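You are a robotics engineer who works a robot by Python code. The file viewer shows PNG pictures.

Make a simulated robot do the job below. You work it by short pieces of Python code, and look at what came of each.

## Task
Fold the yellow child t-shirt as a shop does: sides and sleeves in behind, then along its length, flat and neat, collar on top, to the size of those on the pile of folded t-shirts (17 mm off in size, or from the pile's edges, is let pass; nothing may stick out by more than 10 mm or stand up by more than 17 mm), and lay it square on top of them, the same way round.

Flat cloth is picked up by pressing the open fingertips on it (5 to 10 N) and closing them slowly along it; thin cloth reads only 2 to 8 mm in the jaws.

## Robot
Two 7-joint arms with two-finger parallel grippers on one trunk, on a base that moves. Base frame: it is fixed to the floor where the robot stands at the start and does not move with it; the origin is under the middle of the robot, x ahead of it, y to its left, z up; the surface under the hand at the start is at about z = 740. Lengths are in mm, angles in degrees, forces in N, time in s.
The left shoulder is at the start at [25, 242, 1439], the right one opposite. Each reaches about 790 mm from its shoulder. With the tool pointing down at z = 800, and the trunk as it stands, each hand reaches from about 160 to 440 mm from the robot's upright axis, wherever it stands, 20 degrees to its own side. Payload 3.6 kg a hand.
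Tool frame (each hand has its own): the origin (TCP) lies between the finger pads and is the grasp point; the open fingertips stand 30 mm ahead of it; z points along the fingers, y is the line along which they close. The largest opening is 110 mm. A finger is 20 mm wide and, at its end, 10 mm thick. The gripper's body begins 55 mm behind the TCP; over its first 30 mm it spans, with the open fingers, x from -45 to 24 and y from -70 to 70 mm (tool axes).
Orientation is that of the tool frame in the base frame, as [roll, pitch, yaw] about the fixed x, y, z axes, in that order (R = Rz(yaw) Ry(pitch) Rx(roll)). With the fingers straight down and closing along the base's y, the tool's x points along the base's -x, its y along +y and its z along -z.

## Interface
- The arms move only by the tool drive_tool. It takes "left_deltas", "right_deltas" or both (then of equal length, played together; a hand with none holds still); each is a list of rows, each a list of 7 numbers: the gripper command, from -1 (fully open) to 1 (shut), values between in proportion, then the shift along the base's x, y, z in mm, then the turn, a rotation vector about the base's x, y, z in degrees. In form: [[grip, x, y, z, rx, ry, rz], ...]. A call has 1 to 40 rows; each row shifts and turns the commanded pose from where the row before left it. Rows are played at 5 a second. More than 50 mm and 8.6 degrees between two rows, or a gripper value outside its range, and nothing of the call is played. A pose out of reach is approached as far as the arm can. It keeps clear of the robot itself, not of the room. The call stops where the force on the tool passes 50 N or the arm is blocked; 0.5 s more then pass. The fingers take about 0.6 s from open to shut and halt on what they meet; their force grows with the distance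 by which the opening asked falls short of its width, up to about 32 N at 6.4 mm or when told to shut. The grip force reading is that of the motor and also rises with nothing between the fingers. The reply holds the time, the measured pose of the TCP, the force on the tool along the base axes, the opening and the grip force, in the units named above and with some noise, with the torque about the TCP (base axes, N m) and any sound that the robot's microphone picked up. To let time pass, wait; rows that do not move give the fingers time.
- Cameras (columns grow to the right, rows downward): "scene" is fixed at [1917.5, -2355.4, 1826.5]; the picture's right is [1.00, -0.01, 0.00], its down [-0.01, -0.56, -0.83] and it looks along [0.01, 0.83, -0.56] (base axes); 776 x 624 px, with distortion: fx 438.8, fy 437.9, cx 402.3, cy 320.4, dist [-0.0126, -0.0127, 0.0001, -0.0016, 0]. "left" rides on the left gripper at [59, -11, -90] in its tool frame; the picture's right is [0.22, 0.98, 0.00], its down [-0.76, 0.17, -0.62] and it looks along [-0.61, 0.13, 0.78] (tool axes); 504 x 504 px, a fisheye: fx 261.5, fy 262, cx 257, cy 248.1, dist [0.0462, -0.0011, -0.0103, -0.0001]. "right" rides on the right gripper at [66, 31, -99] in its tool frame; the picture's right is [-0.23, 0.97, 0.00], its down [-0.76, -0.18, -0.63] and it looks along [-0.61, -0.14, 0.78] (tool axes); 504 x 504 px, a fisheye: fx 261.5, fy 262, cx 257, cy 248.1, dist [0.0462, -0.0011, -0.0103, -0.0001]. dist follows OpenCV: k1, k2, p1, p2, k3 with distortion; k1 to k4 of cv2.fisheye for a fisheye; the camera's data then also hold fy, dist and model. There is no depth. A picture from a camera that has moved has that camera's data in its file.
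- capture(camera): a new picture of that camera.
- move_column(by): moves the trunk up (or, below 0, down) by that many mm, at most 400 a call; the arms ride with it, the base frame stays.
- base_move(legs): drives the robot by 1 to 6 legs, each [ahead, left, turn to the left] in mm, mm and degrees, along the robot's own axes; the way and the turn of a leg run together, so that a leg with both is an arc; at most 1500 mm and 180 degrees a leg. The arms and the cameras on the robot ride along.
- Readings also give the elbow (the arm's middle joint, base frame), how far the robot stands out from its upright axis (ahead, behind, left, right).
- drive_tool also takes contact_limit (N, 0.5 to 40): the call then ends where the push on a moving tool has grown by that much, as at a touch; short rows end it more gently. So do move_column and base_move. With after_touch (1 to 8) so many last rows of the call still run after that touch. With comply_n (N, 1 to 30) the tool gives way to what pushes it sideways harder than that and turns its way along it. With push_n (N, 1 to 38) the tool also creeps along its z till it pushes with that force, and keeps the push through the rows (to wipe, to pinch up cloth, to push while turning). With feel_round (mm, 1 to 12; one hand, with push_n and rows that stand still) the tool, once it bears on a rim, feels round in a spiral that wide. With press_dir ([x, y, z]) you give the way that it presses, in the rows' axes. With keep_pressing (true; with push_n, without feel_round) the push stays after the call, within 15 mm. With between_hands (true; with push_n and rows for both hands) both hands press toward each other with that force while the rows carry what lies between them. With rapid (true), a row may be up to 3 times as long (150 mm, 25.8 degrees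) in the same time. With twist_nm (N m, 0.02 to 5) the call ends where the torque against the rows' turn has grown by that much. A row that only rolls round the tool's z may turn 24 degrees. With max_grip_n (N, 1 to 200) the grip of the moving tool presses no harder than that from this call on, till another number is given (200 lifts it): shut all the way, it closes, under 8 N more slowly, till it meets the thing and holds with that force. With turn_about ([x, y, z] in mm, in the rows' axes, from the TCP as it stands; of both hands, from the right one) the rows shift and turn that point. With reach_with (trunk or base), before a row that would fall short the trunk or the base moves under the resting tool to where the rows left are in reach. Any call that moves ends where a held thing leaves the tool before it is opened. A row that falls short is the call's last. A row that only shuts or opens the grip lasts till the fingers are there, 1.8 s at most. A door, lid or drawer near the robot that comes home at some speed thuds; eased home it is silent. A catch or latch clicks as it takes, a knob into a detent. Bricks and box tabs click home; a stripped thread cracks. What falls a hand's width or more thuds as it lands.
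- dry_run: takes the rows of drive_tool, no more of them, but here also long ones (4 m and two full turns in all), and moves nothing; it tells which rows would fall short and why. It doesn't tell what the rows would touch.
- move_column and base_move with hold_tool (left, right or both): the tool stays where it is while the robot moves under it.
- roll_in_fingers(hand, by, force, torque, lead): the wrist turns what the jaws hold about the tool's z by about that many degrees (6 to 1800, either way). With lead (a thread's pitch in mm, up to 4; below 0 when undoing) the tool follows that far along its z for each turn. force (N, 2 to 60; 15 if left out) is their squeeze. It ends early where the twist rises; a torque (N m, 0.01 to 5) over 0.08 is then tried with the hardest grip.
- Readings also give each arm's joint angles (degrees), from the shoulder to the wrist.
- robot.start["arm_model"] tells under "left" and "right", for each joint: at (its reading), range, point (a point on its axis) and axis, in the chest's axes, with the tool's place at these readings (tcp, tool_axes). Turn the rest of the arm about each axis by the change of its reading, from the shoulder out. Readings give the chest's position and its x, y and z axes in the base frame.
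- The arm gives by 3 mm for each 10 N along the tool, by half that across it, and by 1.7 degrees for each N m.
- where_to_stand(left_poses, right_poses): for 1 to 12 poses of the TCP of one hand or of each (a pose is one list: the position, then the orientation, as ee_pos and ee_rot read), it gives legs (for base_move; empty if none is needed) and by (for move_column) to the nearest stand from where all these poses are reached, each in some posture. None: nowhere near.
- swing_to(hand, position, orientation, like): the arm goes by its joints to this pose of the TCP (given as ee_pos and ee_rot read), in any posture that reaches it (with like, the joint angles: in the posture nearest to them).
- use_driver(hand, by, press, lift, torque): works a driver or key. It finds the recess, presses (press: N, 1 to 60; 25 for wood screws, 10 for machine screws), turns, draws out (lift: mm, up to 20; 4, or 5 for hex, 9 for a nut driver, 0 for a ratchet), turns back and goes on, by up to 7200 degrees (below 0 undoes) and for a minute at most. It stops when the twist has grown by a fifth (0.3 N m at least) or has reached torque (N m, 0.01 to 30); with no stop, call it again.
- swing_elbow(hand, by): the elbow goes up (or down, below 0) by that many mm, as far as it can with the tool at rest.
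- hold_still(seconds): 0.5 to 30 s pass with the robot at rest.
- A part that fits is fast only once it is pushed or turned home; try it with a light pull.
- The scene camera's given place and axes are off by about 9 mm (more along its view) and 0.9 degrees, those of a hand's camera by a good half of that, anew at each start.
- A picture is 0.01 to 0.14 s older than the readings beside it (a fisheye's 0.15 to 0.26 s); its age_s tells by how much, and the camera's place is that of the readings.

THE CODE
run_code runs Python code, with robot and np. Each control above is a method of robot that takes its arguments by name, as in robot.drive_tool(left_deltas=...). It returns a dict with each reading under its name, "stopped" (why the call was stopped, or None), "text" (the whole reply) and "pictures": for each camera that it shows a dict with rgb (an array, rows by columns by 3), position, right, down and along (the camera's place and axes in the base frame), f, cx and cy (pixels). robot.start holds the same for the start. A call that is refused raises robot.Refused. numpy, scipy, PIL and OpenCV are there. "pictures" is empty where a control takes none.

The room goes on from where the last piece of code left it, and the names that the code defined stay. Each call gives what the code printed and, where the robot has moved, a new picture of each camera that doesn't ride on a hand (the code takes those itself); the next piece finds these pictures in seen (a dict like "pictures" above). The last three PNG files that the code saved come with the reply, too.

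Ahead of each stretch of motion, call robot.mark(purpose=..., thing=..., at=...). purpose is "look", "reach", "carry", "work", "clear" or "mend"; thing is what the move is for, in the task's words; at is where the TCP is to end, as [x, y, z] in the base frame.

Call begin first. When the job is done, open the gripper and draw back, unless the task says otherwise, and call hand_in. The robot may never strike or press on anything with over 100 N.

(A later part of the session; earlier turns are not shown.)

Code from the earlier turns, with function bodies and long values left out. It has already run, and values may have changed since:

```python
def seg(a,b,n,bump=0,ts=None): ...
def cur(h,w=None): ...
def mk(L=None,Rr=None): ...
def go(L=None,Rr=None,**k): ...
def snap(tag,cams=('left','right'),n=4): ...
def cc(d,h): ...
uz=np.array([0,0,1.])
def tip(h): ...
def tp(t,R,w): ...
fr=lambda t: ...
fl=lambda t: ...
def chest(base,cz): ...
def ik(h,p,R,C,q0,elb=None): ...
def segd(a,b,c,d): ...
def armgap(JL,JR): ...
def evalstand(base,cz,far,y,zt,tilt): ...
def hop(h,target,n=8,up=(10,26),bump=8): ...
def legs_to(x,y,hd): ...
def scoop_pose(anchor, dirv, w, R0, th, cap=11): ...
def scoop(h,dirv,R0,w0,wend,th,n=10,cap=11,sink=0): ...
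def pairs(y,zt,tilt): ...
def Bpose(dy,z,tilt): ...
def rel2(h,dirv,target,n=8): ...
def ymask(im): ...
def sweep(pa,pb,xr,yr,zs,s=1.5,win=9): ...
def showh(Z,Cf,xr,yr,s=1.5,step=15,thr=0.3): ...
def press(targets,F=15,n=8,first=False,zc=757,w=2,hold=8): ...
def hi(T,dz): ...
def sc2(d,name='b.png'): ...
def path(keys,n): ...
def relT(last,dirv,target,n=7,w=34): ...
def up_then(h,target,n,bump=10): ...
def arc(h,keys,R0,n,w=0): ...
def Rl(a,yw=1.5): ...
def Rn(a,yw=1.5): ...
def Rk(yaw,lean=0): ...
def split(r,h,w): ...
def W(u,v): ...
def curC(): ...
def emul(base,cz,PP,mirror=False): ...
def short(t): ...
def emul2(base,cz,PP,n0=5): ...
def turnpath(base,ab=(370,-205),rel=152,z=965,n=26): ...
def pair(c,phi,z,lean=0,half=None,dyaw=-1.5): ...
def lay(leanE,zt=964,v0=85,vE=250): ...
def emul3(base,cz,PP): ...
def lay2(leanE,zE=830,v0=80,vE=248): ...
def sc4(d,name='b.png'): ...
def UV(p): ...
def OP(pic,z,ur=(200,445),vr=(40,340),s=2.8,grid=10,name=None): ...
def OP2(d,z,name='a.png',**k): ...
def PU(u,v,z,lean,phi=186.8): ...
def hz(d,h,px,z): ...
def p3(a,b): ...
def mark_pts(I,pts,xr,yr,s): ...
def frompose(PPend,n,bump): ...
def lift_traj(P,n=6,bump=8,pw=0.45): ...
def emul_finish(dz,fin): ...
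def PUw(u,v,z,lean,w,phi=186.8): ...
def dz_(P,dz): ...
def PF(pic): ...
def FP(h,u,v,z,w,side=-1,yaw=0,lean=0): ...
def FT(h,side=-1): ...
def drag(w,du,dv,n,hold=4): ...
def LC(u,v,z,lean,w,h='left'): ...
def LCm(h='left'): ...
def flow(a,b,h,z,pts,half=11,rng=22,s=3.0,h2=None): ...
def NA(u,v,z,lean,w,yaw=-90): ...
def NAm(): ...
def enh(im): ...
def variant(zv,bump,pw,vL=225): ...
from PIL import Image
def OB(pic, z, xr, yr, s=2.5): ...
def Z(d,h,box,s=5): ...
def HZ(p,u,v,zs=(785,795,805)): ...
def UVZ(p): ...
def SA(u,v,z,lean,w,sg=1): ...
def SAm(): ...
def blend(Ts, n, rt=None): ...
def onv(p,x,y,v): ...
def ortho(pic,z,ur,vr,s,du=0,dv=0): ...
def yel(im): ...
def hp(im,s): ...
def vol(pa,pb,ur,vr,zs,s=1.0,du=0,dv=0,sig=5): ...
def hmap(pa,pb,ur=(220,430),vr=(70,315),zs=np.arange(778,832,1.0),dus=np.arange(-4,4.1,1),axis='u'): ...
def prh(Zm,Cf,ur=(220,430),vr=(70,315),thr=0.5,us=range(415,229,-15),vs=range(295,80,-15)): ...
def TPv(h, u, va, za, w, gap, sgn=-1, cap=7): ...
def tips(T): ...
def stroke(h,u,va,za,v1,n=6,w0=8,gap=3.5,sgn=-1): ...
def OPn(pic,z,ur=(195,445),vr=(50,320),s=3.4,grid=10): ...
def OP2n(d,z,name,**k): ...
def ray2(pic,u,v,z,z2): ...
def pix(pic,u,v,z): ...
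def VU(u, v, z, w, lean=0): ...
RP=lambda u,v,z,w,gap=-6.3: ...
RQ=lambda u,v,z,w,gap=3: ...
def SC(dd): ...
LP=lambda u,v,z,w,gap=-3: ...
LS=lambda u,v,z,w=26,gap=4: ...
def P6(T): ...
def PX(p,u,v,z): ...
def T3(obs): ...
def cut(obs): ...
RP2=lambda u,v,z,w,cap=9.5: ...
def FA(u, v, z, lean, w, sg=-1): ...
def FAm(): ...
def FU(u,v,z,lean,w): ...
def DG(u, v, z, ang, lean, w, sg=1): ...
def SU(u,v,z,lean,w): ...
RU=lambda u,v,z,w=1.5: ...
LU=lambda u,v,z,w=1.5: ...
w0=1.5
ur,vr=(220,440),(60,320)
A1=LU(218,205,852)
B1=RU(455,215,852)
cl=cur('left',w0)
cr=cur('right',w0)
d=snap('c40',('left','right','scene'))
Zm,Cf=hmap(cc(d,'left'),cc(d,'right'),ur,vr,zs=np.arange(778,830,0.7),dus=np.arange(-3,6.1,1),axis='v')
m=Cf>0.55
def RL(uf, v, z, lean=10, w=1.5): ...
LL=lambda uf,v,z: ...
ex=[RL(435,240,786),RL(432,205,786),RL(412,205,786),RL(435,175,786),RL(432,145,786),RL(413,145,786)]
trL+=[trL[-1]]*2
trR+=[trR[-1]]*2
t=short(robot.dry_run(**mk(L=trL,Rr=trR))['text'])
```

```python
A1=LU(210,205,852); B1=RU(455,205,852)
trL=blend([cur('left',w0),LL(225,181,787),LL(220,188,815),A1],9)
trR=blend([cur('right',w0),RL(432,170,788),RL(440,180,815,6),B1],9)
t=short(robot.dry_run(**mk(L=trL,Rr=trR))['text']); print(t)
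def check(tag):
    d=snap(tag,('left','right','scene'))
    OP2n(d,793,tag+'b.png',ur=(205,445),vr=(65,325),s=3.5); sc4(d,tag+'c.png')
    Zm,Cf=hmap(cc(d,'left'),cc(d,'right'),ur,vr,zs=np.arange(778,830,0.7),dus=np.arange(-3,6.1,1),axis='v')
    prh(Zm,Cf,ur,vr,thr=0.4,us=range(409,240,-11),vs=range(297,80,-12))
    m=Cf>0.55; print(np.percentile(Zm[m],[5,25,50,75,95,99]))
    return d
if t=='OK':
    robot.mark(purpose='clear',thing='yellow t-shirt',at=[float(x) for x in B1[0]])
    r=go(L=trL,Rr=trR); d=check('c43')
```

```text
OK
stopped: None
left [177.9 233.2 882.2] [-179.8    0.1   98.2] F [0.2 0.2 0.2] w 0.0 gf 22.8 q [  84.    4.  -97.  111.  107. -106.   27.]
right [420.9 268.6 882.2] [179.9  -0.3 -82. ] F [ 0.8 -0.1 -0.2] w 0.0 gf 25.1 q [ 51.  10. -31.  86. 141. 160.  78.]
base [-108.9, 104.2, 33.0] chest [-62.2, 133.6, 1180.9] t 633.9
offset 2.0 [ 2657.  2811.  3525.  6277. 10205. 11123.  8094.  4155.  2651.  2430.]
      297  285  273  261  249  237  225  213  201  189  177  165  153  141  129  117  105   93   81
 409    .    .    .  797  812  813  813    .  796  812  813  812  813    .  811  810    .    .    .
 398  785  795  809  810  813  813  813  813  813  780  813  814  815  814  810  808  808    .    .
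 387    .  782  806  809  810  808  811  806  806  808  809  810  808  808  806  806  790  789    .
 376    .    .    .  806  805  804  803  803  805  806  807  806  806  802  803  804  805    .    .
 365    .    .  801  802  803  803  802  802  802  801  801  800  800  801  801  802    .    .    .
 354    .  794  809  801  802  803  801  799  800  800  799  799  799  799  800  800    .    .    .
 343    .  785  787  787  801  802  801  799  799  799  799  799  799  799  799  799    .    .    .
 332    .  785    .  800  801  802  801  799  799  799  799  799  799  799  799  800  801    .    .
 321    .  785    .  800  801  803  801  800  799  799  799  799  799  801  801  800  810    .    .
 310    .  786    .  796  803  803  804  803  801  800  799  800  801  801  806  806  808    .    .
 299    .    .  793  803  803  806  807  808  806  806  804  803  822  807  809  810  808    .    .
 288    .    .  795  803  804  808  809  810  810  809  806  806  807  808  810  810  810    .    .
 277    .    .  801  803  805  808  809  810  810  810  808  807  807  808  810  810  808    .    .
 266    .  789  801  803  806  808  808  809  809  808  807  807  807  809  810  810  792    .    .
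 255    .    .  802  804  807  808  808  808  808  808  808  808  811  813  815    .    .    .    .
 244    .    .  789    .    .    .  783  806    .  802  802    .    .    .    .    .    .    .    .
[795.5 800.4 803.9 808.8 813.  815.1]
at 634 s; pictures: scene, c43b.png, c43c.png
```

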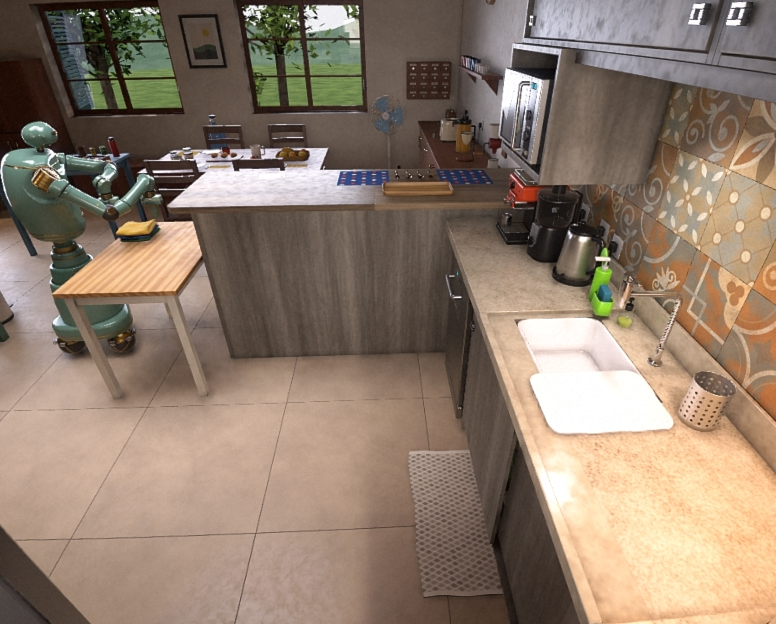

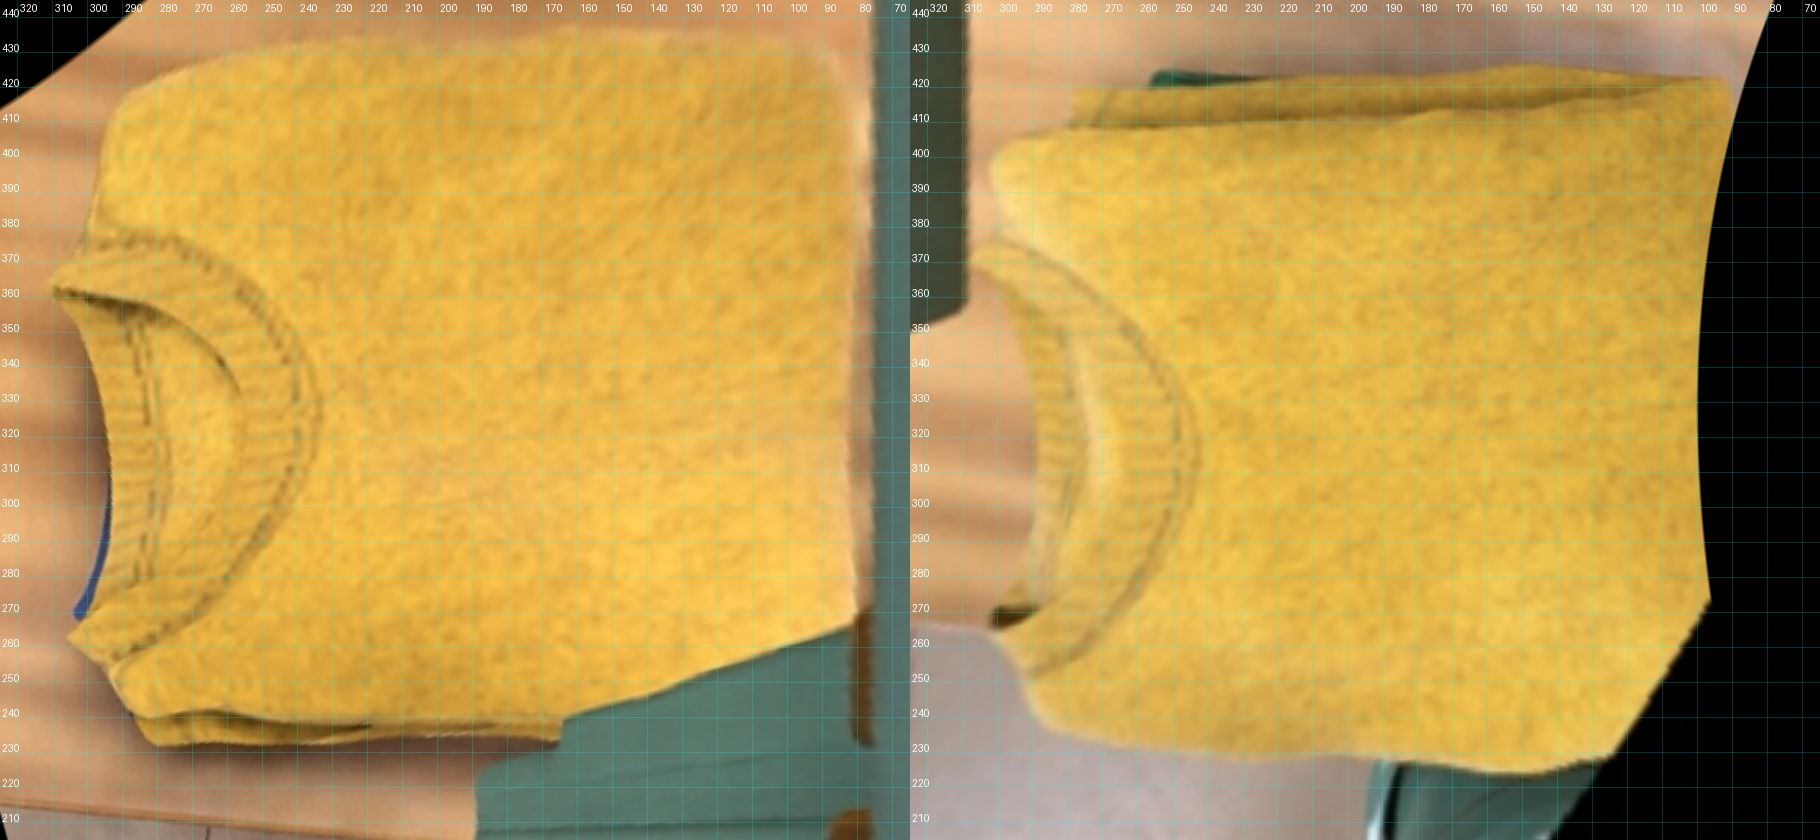

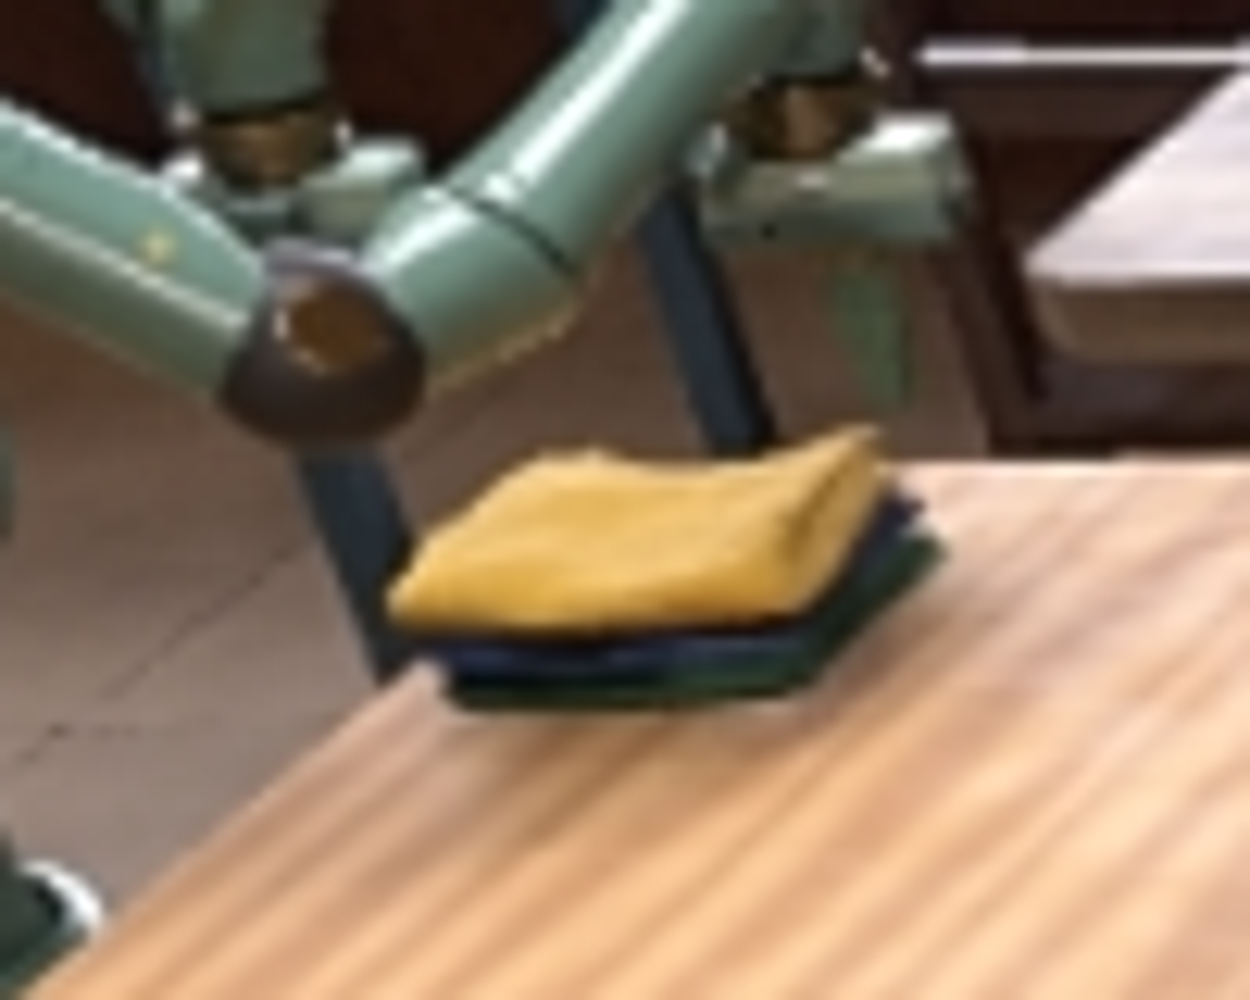

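```python
trL=blend([cur('left',w0),LL(220,170,815),LL(223,160,790),LL(227,159,784)],8)+seg(LL(227,159,784),LL(242,159,784.6),6)
trR=blend([cur('right',w0),RL(440,160,818,5),RL(437,147,793,8),RL(433,146,786,8)],8)+seg(RL(433,146,786,8),RL(411,146,786.3,8),6)
trL+=[trL[-1]]*2; trR+=[trR[-1]]*2
t2L=blend([trL[-1],LL(226,165,784.5),LL(221,210,784),LL(225,256,784)],9)+seg(LL(225,256,784),LL(248,260,784.7),7)
t2R=blend([trR[-1],RL(432,152,786,8),RL(436,210,786),RL(428,262,786)],9)+seg(RL(428,262,786),RL(415,266,786.3),7)
t2L+=[t2L[-1]]*2; t2R+=[t2R[-1]]*2
t=short(robot.dry_run(**mk(L=trL+t2L,Rr=trR+t2R))['text']); print(t)
if t=='OK':
    robot.mark(purpose='work',thing='yellow t-shirt: pat the sides in',at=[float(x) for x in t2R[-1][0]])
    r=go(L=trL+t2L,Rr=trR+t2R); print(tips(cur('left')),tips(cur('right')))
    dP=snap('c44',('left','right','scene'))
    Image.fromarray(np.hstack([Z(dP,'left',(140,40,440,300),3),Z(dP,'right',(130,40,430,300),3)])).save('c44a.png')
    OP2n(dP,790,'c44b.png',ur=(205,445),vr=(65,325),s=3.5); sc4(dP,'c44c.png')
```

```text
OK
stopped: None
left [198.3 292.  814.5] [179.9   0.1  98.2] F [-0.2  0.   0.3] w 0.0 gf 22.5 q [  75.   12.  -98.  104.   95. -100.   11.]
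right [388.  325.2 813.7] [169.9   0.2 -81.5] F [0.8 0.  0. ] w 0.0 gf 24.9 q [ 50.  -6. -20.  63. 140. 143.  82.]
base [-108.9, 104.2, 33.0] chest [-62.1, 133.7, 1180.6] t 640.8
[[233.4, 260.3, 784.5], [243.4, 260.3, 784.5]] [[430.5, 265.9, 783.3], [420.7, 265.8, 785.0]]
at 641 s; pictures: scene, c44a.png, c44b.png, c44c.png
```

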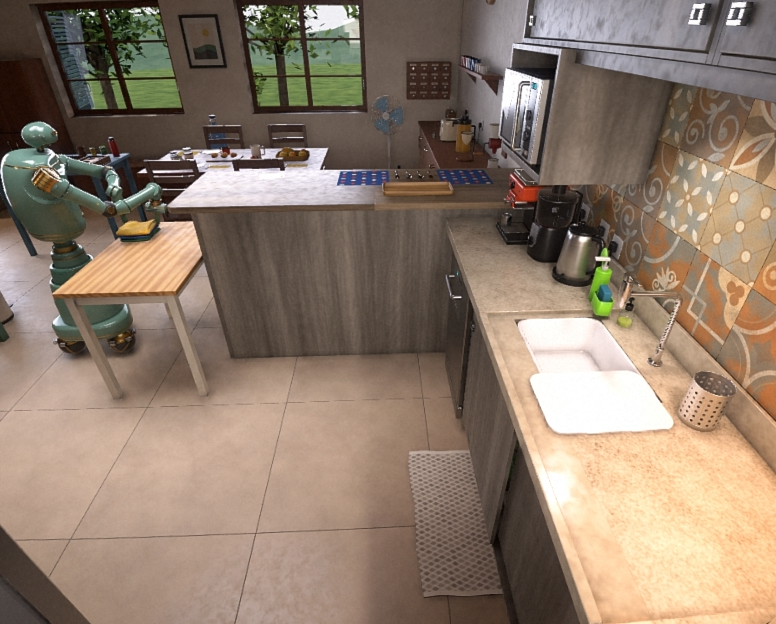

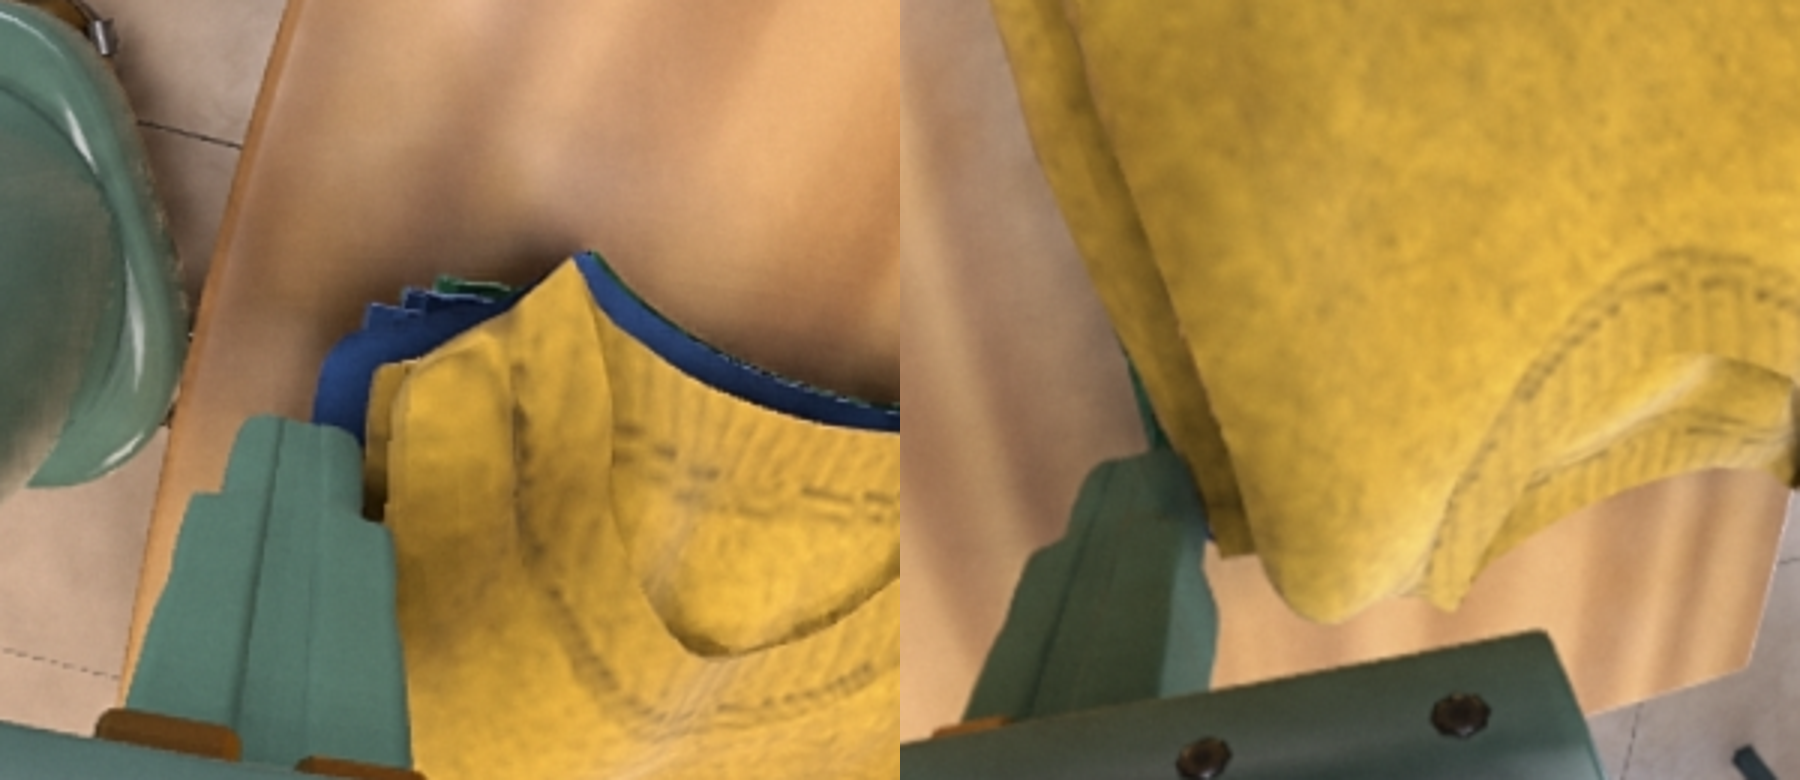

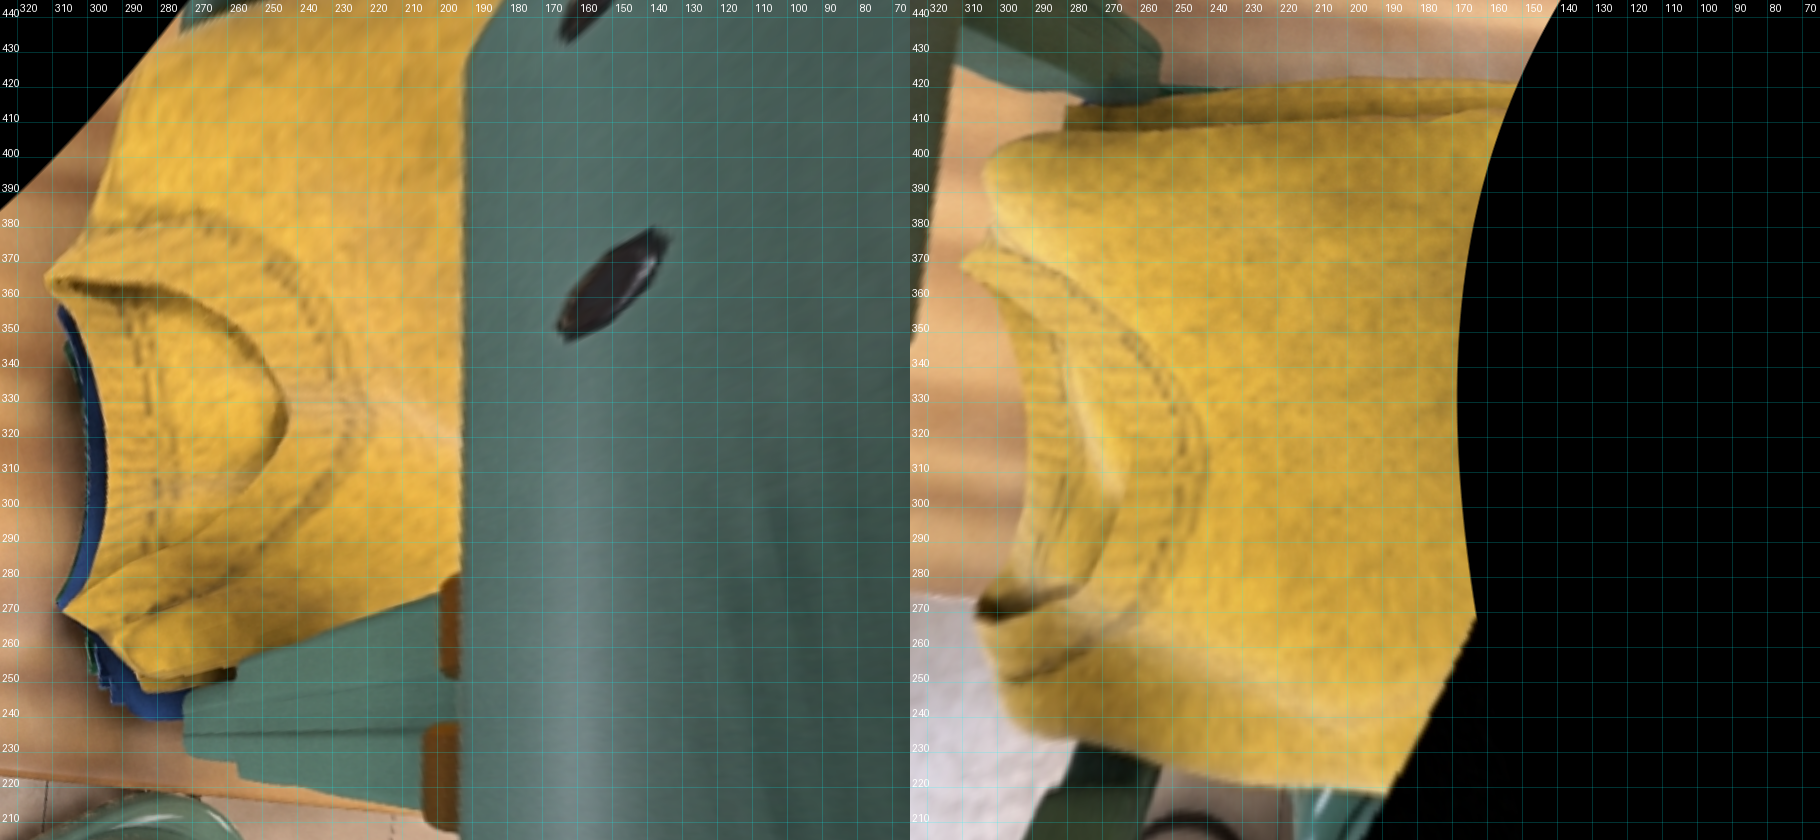

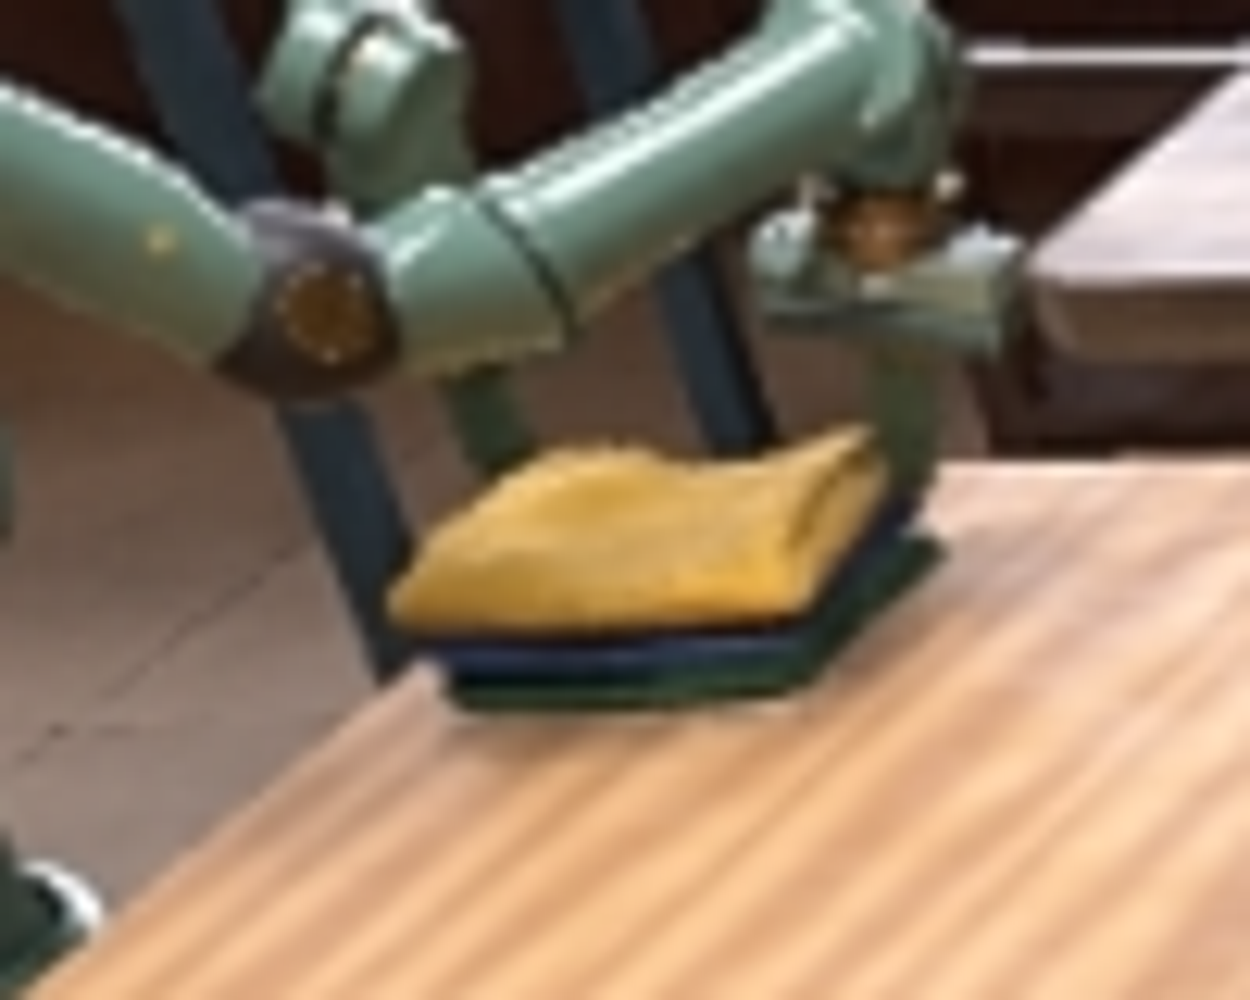

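```python
A1=LU(208,205,852); B1=RU(455,205,852)
trL=blend([cur('left',w0),LL(238,260,785.5),LL(224,257,790),LL(218,240,822),A1],11)
trR=blend([cur('right',w0),RL(424,266,787),RL(434,263,791),RL(441,242,824,5),B1],11)
t=short(robot.dry_run(**mk(L=trL,Rr=trR))['text']); print(t)
if t=='OK':
    robot.mark(purpose='clear',thing='yellow t-shirt',at=[float(x) for x in B1[0]])
    r=go(L=trL,Rr=trR); d=check('c45')
```

```text
OK
stopped: None
left [175.9 232.6 882. ] [179.9   0.   98.2] F [0.1 0.2 0. ] w 0.0 gf 22.3 q [  85.    4.  -98.  112.  106. -105.   28.]
right [420.4 269.  882.2] [-180.     0.   -81.8] F [0.6 0.2 0.1] w 0.0 gf 24.8 q [ 50.  10. -30.  86. 138. 161.  75.]
base [-108.9, 104.2, 33.0] chest [-62.1, 133.8, 1180.6] t 643.5
offset 2.0 [ 2436.  2576.  3045.  5138.  9235. 10870.  8364.  4323.  2749.  2469.]
      297  285  273  261  249  237  225  213  201  189  177  165  153  141  129  117  105   93   81
 409    .    .    .  790  812  812  813  813  813  811  813  813  813    .  812  810    .    .    .
 398  784  794  808  810  812  812  813  813  812  794  814  815  815  813  812  809    .    .    .
 387    .  782  806  808  809  808  810  806  806  808  808  810  808  808  806  806    .  790    .
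 376    .    .    .  806  805  804  802  802  805  805  806  806  784  806  803  803  804    .    .
 365    .    .  786  801  803  803  801  801  801  801  801  800  800  800  801  801    .    .    .
 354    .    .  786  800  802  802  801  799  800  800  799  799  799  799  799  800    .    .    .
 343    .  785  787  786  801  801  800  799  799  799  799  799  799  799  799  799    .    .    .
 332    .  785    .  800  801  801  800  799  799  799  799  799  799  799  799  799  814    .    .
 321    .  785    .  796  801  802  801  799  799  799  799  799  799  800  800  782  812    .    .
 310    .  786  788  799  803  803  805    .  801  799  799  800  801  801  806  807  808    .    .
 299    .  788  794  806  806  809  810  810  806  805  803  803  806  806  809  810  808    .    .
 288    .    .  799  799  808  810  811  812  811  810  808  806  807  808  810  810    .    .    .
 277    .  801  801  803  806  809  810  811  811  810  809  807  807  808  810  810  805    .    .
 266    .  803  803  806  807  808  809  809  809  810  808  808  808  810  810  792  789    .    .
 255    .    .  805  807  809  809  810  808  808  809  808  808  812  812  812  792    .    .    .
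 244    .    .  794    .    .    .  785  782  780  804  803  807  810    .    .    .    .    .    .
[792.  799.7 803.9 809.5 813.  815.1]
at 643 s; pictures: scene, c45b.png, c45c.png
```

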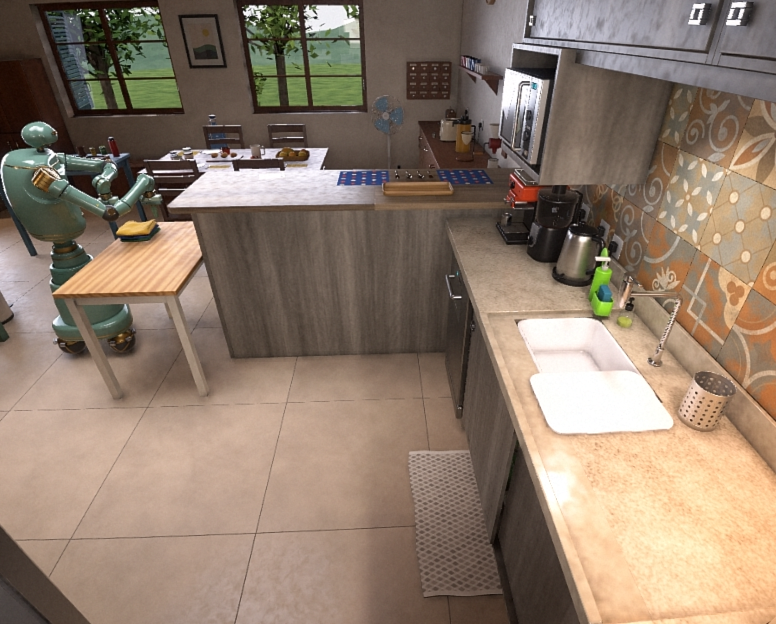

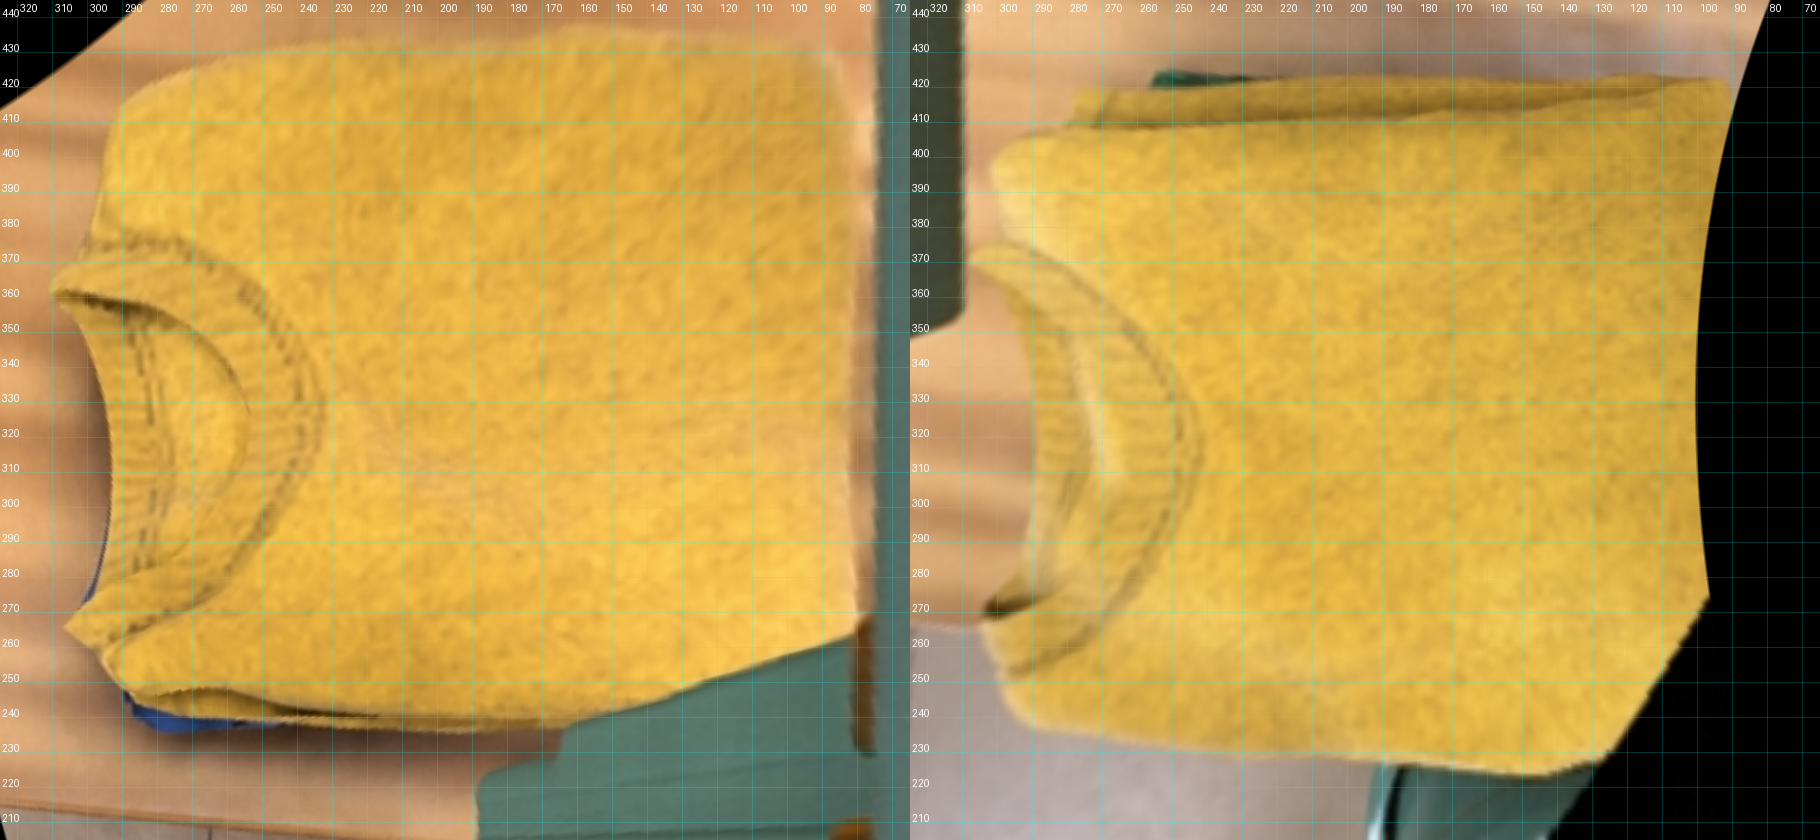

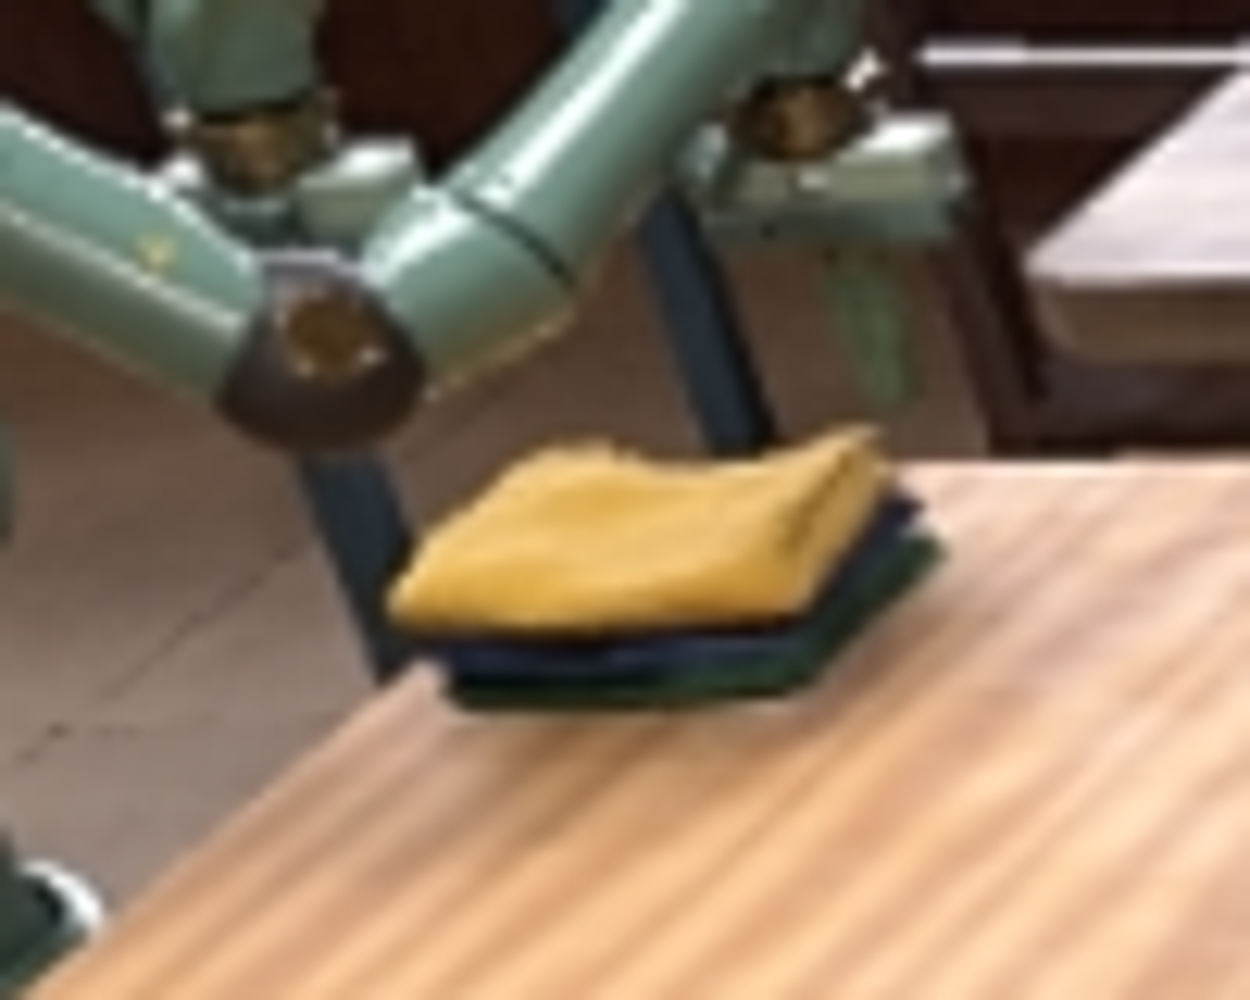

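```python
tr=blend([cur('right',w0),RL(436,262,822,12),RL(431,272,795,18),RL(426,273,788,18)],9)+seg(RL(426,273,788,18),RL(404,273,788.3,18),7)
tr+=[tr[-1]]*2
t=short(robot.dry_run(**mk(Rr=tr))['text']); print(t,[tips(x) for x in tr[-8::3]])
if t=='OK':
    robot.mark(purpose='work',thing='yellow t-shirt: tuck the far corner of the hem in',at=[float(x) for x in tr[-1][0]])
    r=go(Rr=tr); print(tips(cur('right')))
    dP=snap('c46',('left','right','scene'))
    Image.fromarray(np.hstack([Z(dP,'right',(130,40,430,300),3),OPn(cc(dP,'right'),790,ur=(215,445),vr=(125,325),s=780/230)[:780]])).save('c46a.png')
    sc4(dP,'c46c.png')
```

```text
OK [[[436.4, 273.0, 783.0], [425.4, 273.0, 786.5]], [[425.0, 273.0, 783.1], [414.1, 273.0, 786.7]], [[419.7, 273.0, 783.2], [408.8, 273.0, 786.8]]]
stopped: None
left [175.9 232.5 881.9] [179.9   0.   98.2] F [0.1 0.  0.2] w 0.0 gf 22.0 q [  84.    4.  -98.  112.  106. -105.   28.]
right [379.6 330.6 814. ] [162.4   0.3 -81.6] F [ 0.8  0.  -0.1] w 0.0 gf 24.9 q [ 53.  -8. -18.  55. 142. 145.  79.]
base [-108.9, 104.2, 33.0] chest [-62.3, 133.6, 1181.4] t 647.1
[[419.0, 272.5, 783.9], [409.5, 272.5, 786.9]]
at 647 s; pictures: scene, c46a.png, c46c.png
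```

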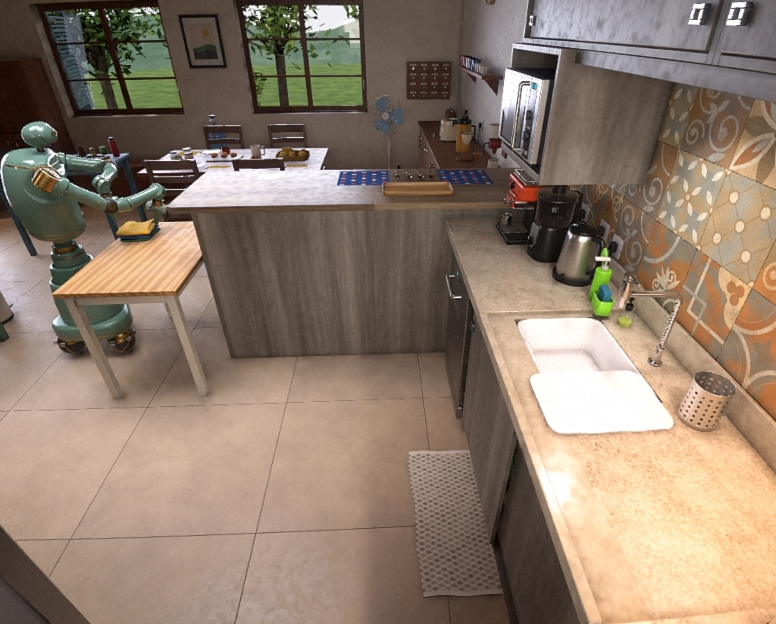

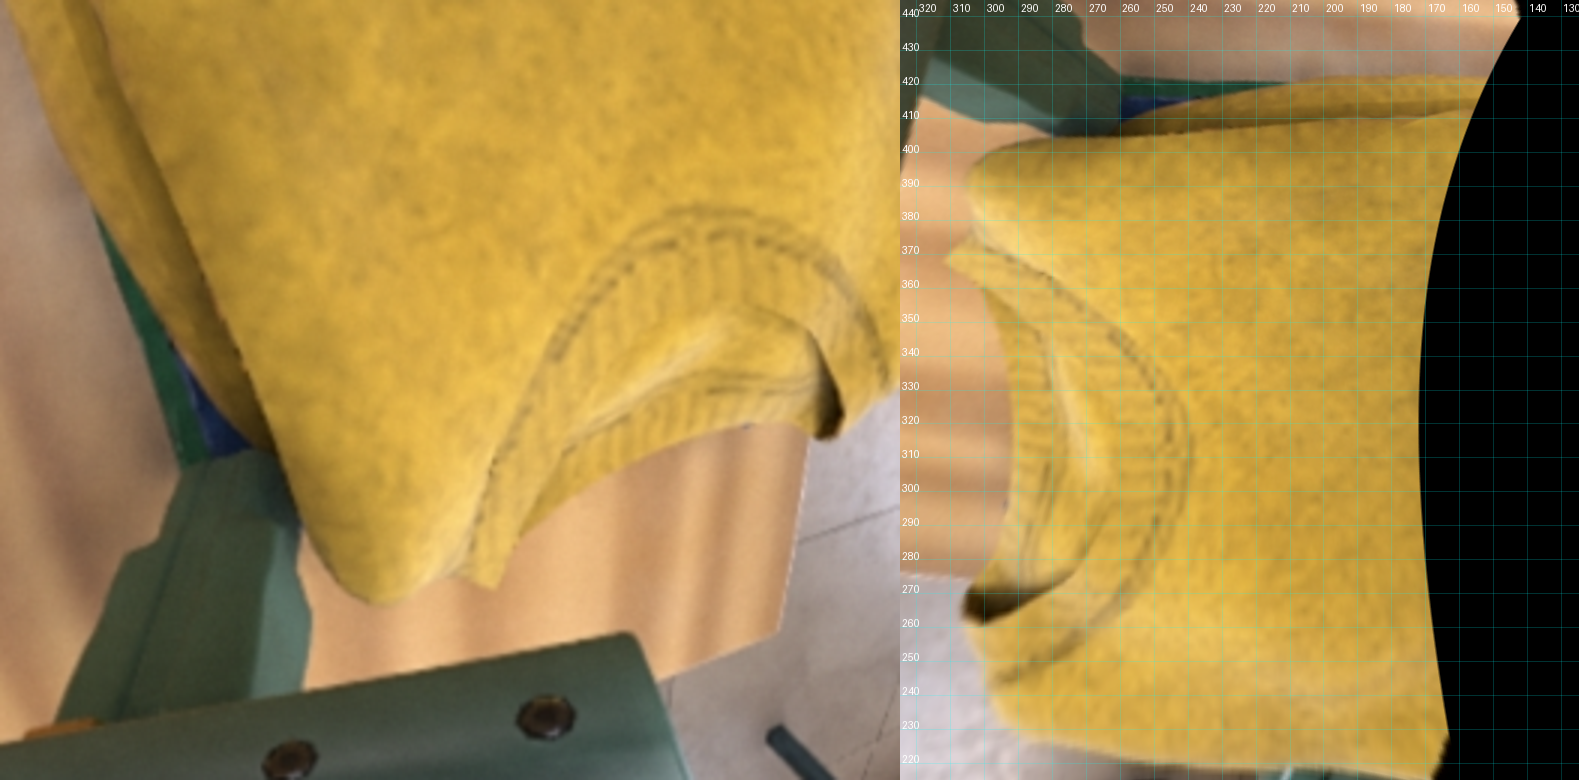

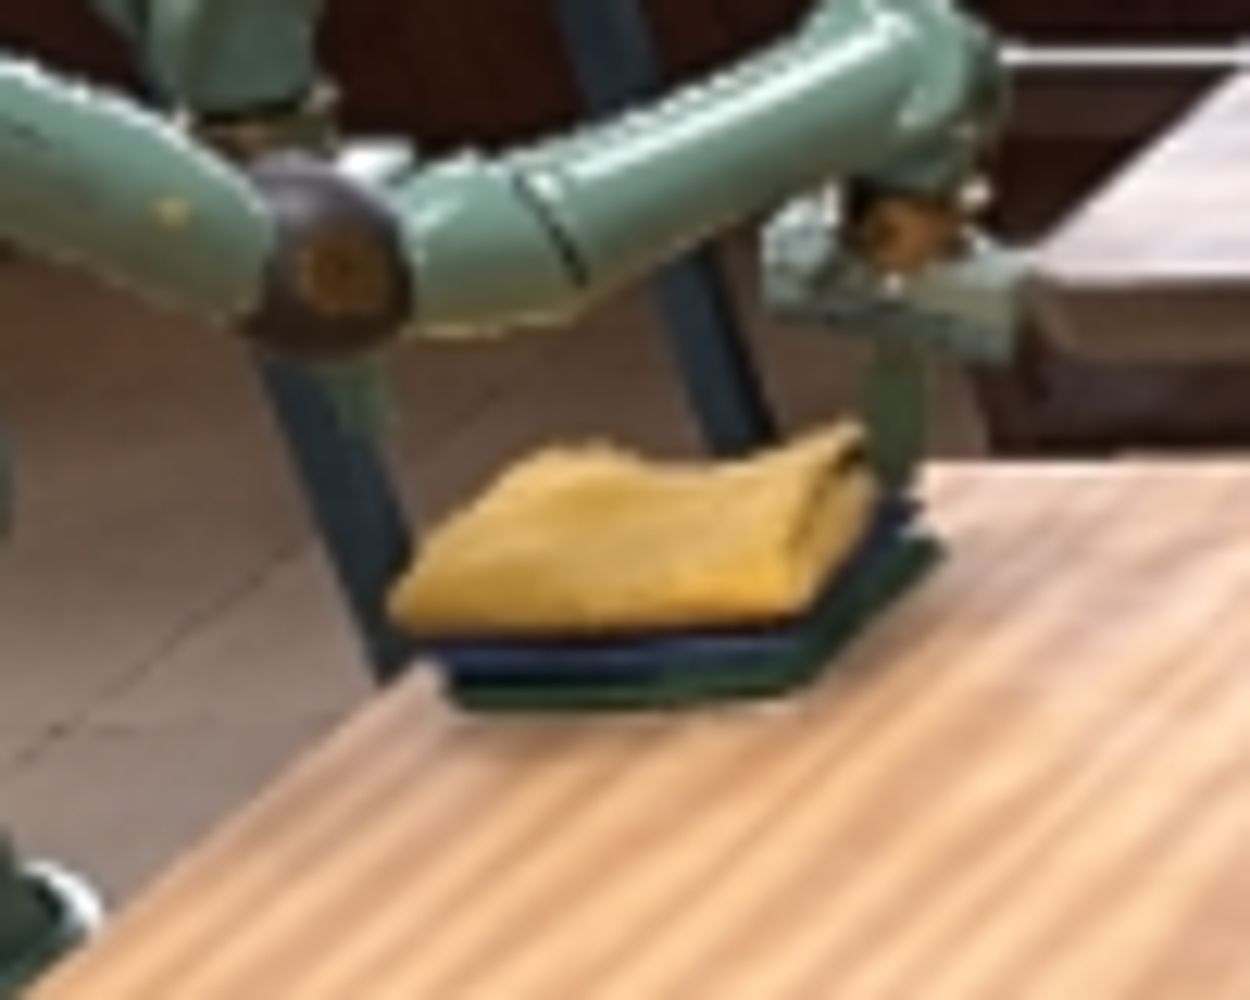

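```python
trR=blend([cur('right',w0),RL(418,273,788.5,18),RL(433,270,792,17),RL(441,245,826,8),B1],12)
t=short(robot.dry_run(**mk(Rr=trR))['text']); print(t)
if t=='OK':
    robot.mark(purpose='clear',thing='yellow t-shirt',at=[float(x) for x in B1[0]])
    r=go(Rr=trR); d=check('c47')
```

```text
OK
stopped: None
left [175.9 232.5 881.9] [179.9   0.   98.2] F [-0.2 -0.3  0.2] w 0.0 gf 21.9 q [  84.    4.  -98.  112.  106. -105.   28.]
right [420.3 268.7 881.9] [179.9  -0.2 -81.8] F [0.8 0.  0. ] w 0.0 gf 25.6 q [ 50.  10. -30.  86. 139. 160.  76.]
base [-108.9, 104.2, 33.0] chest [-62.5, 133.5, 1181.7] t 650.0
offset 1.0 [ 2850.  3589.  5839.  9108. 10130.  7815.  4460.  2784.  2389.  2348.]
      297  285  273  261  249  237  225  213  201  189  177  165  153  141  129  117  105   93   81
 409    .    .    .  793  811  812  813  812    .  812  813  812  813    .  811  810    .    .    .
 398  787  797  810  812  813  813  813  813  812  813  813  814  815  813  811  810    .    .    .
 387    .  784  809  810  810  810  810  805  805  806  808  808  807  807  805  806    .    .    .
 376    .    .    .  807  806  805  803  803  804  804  806  806  801  801  803  803  804    .    .
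 365    .    .  785  802  803  803  802  801  801  800  800  799  799  799  800  801    .    .    .
 354    .  795  786  785  802  802  801  799  799  799  799  799  799  799  799  799    .    .    .
 343    .  790  787  786  800  801  799  798  798  798  798  798  798  798  798  799  799    .    .
 332    .  784  803  799  800  800  799  798  798  798  798  798  798  798  798  799  814    .    .
 321    .  784    .  796  800  801  800  799  799  798  798  798  798  799  799    .  813    .    .
 310    .  785  787  803  801  802  804    .  799  799  799  799  799  801  806  806  808    .    .
 299    .  786  792  805  806  808  808  809    .  804  802  801  805  806  808  809  789    .    .
 288    .    .  792  799  806  808  810  810  810  808  806  806  806  807  808  810    .    .    .
 277    .  800  801  806  805  808  809  810  810  809  808  806  806  807  808  809  807    .    .
 266    .  801  802  804  806  808  808  808  808  808  806  806  806  808  809  791  792    .    .
 255    .    .  803  806  808  808  808  807  807  808  807  807  810  810  810  804    .    .    .
 244    .    .  792    .    .    .    .  781  779  799  802  805  808    .    .    .    .    .    .
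[788.5 799.  803.9 808.8 813.  814.4]
at 650 s; pictures: scene, c47b.png, c47c.png
```

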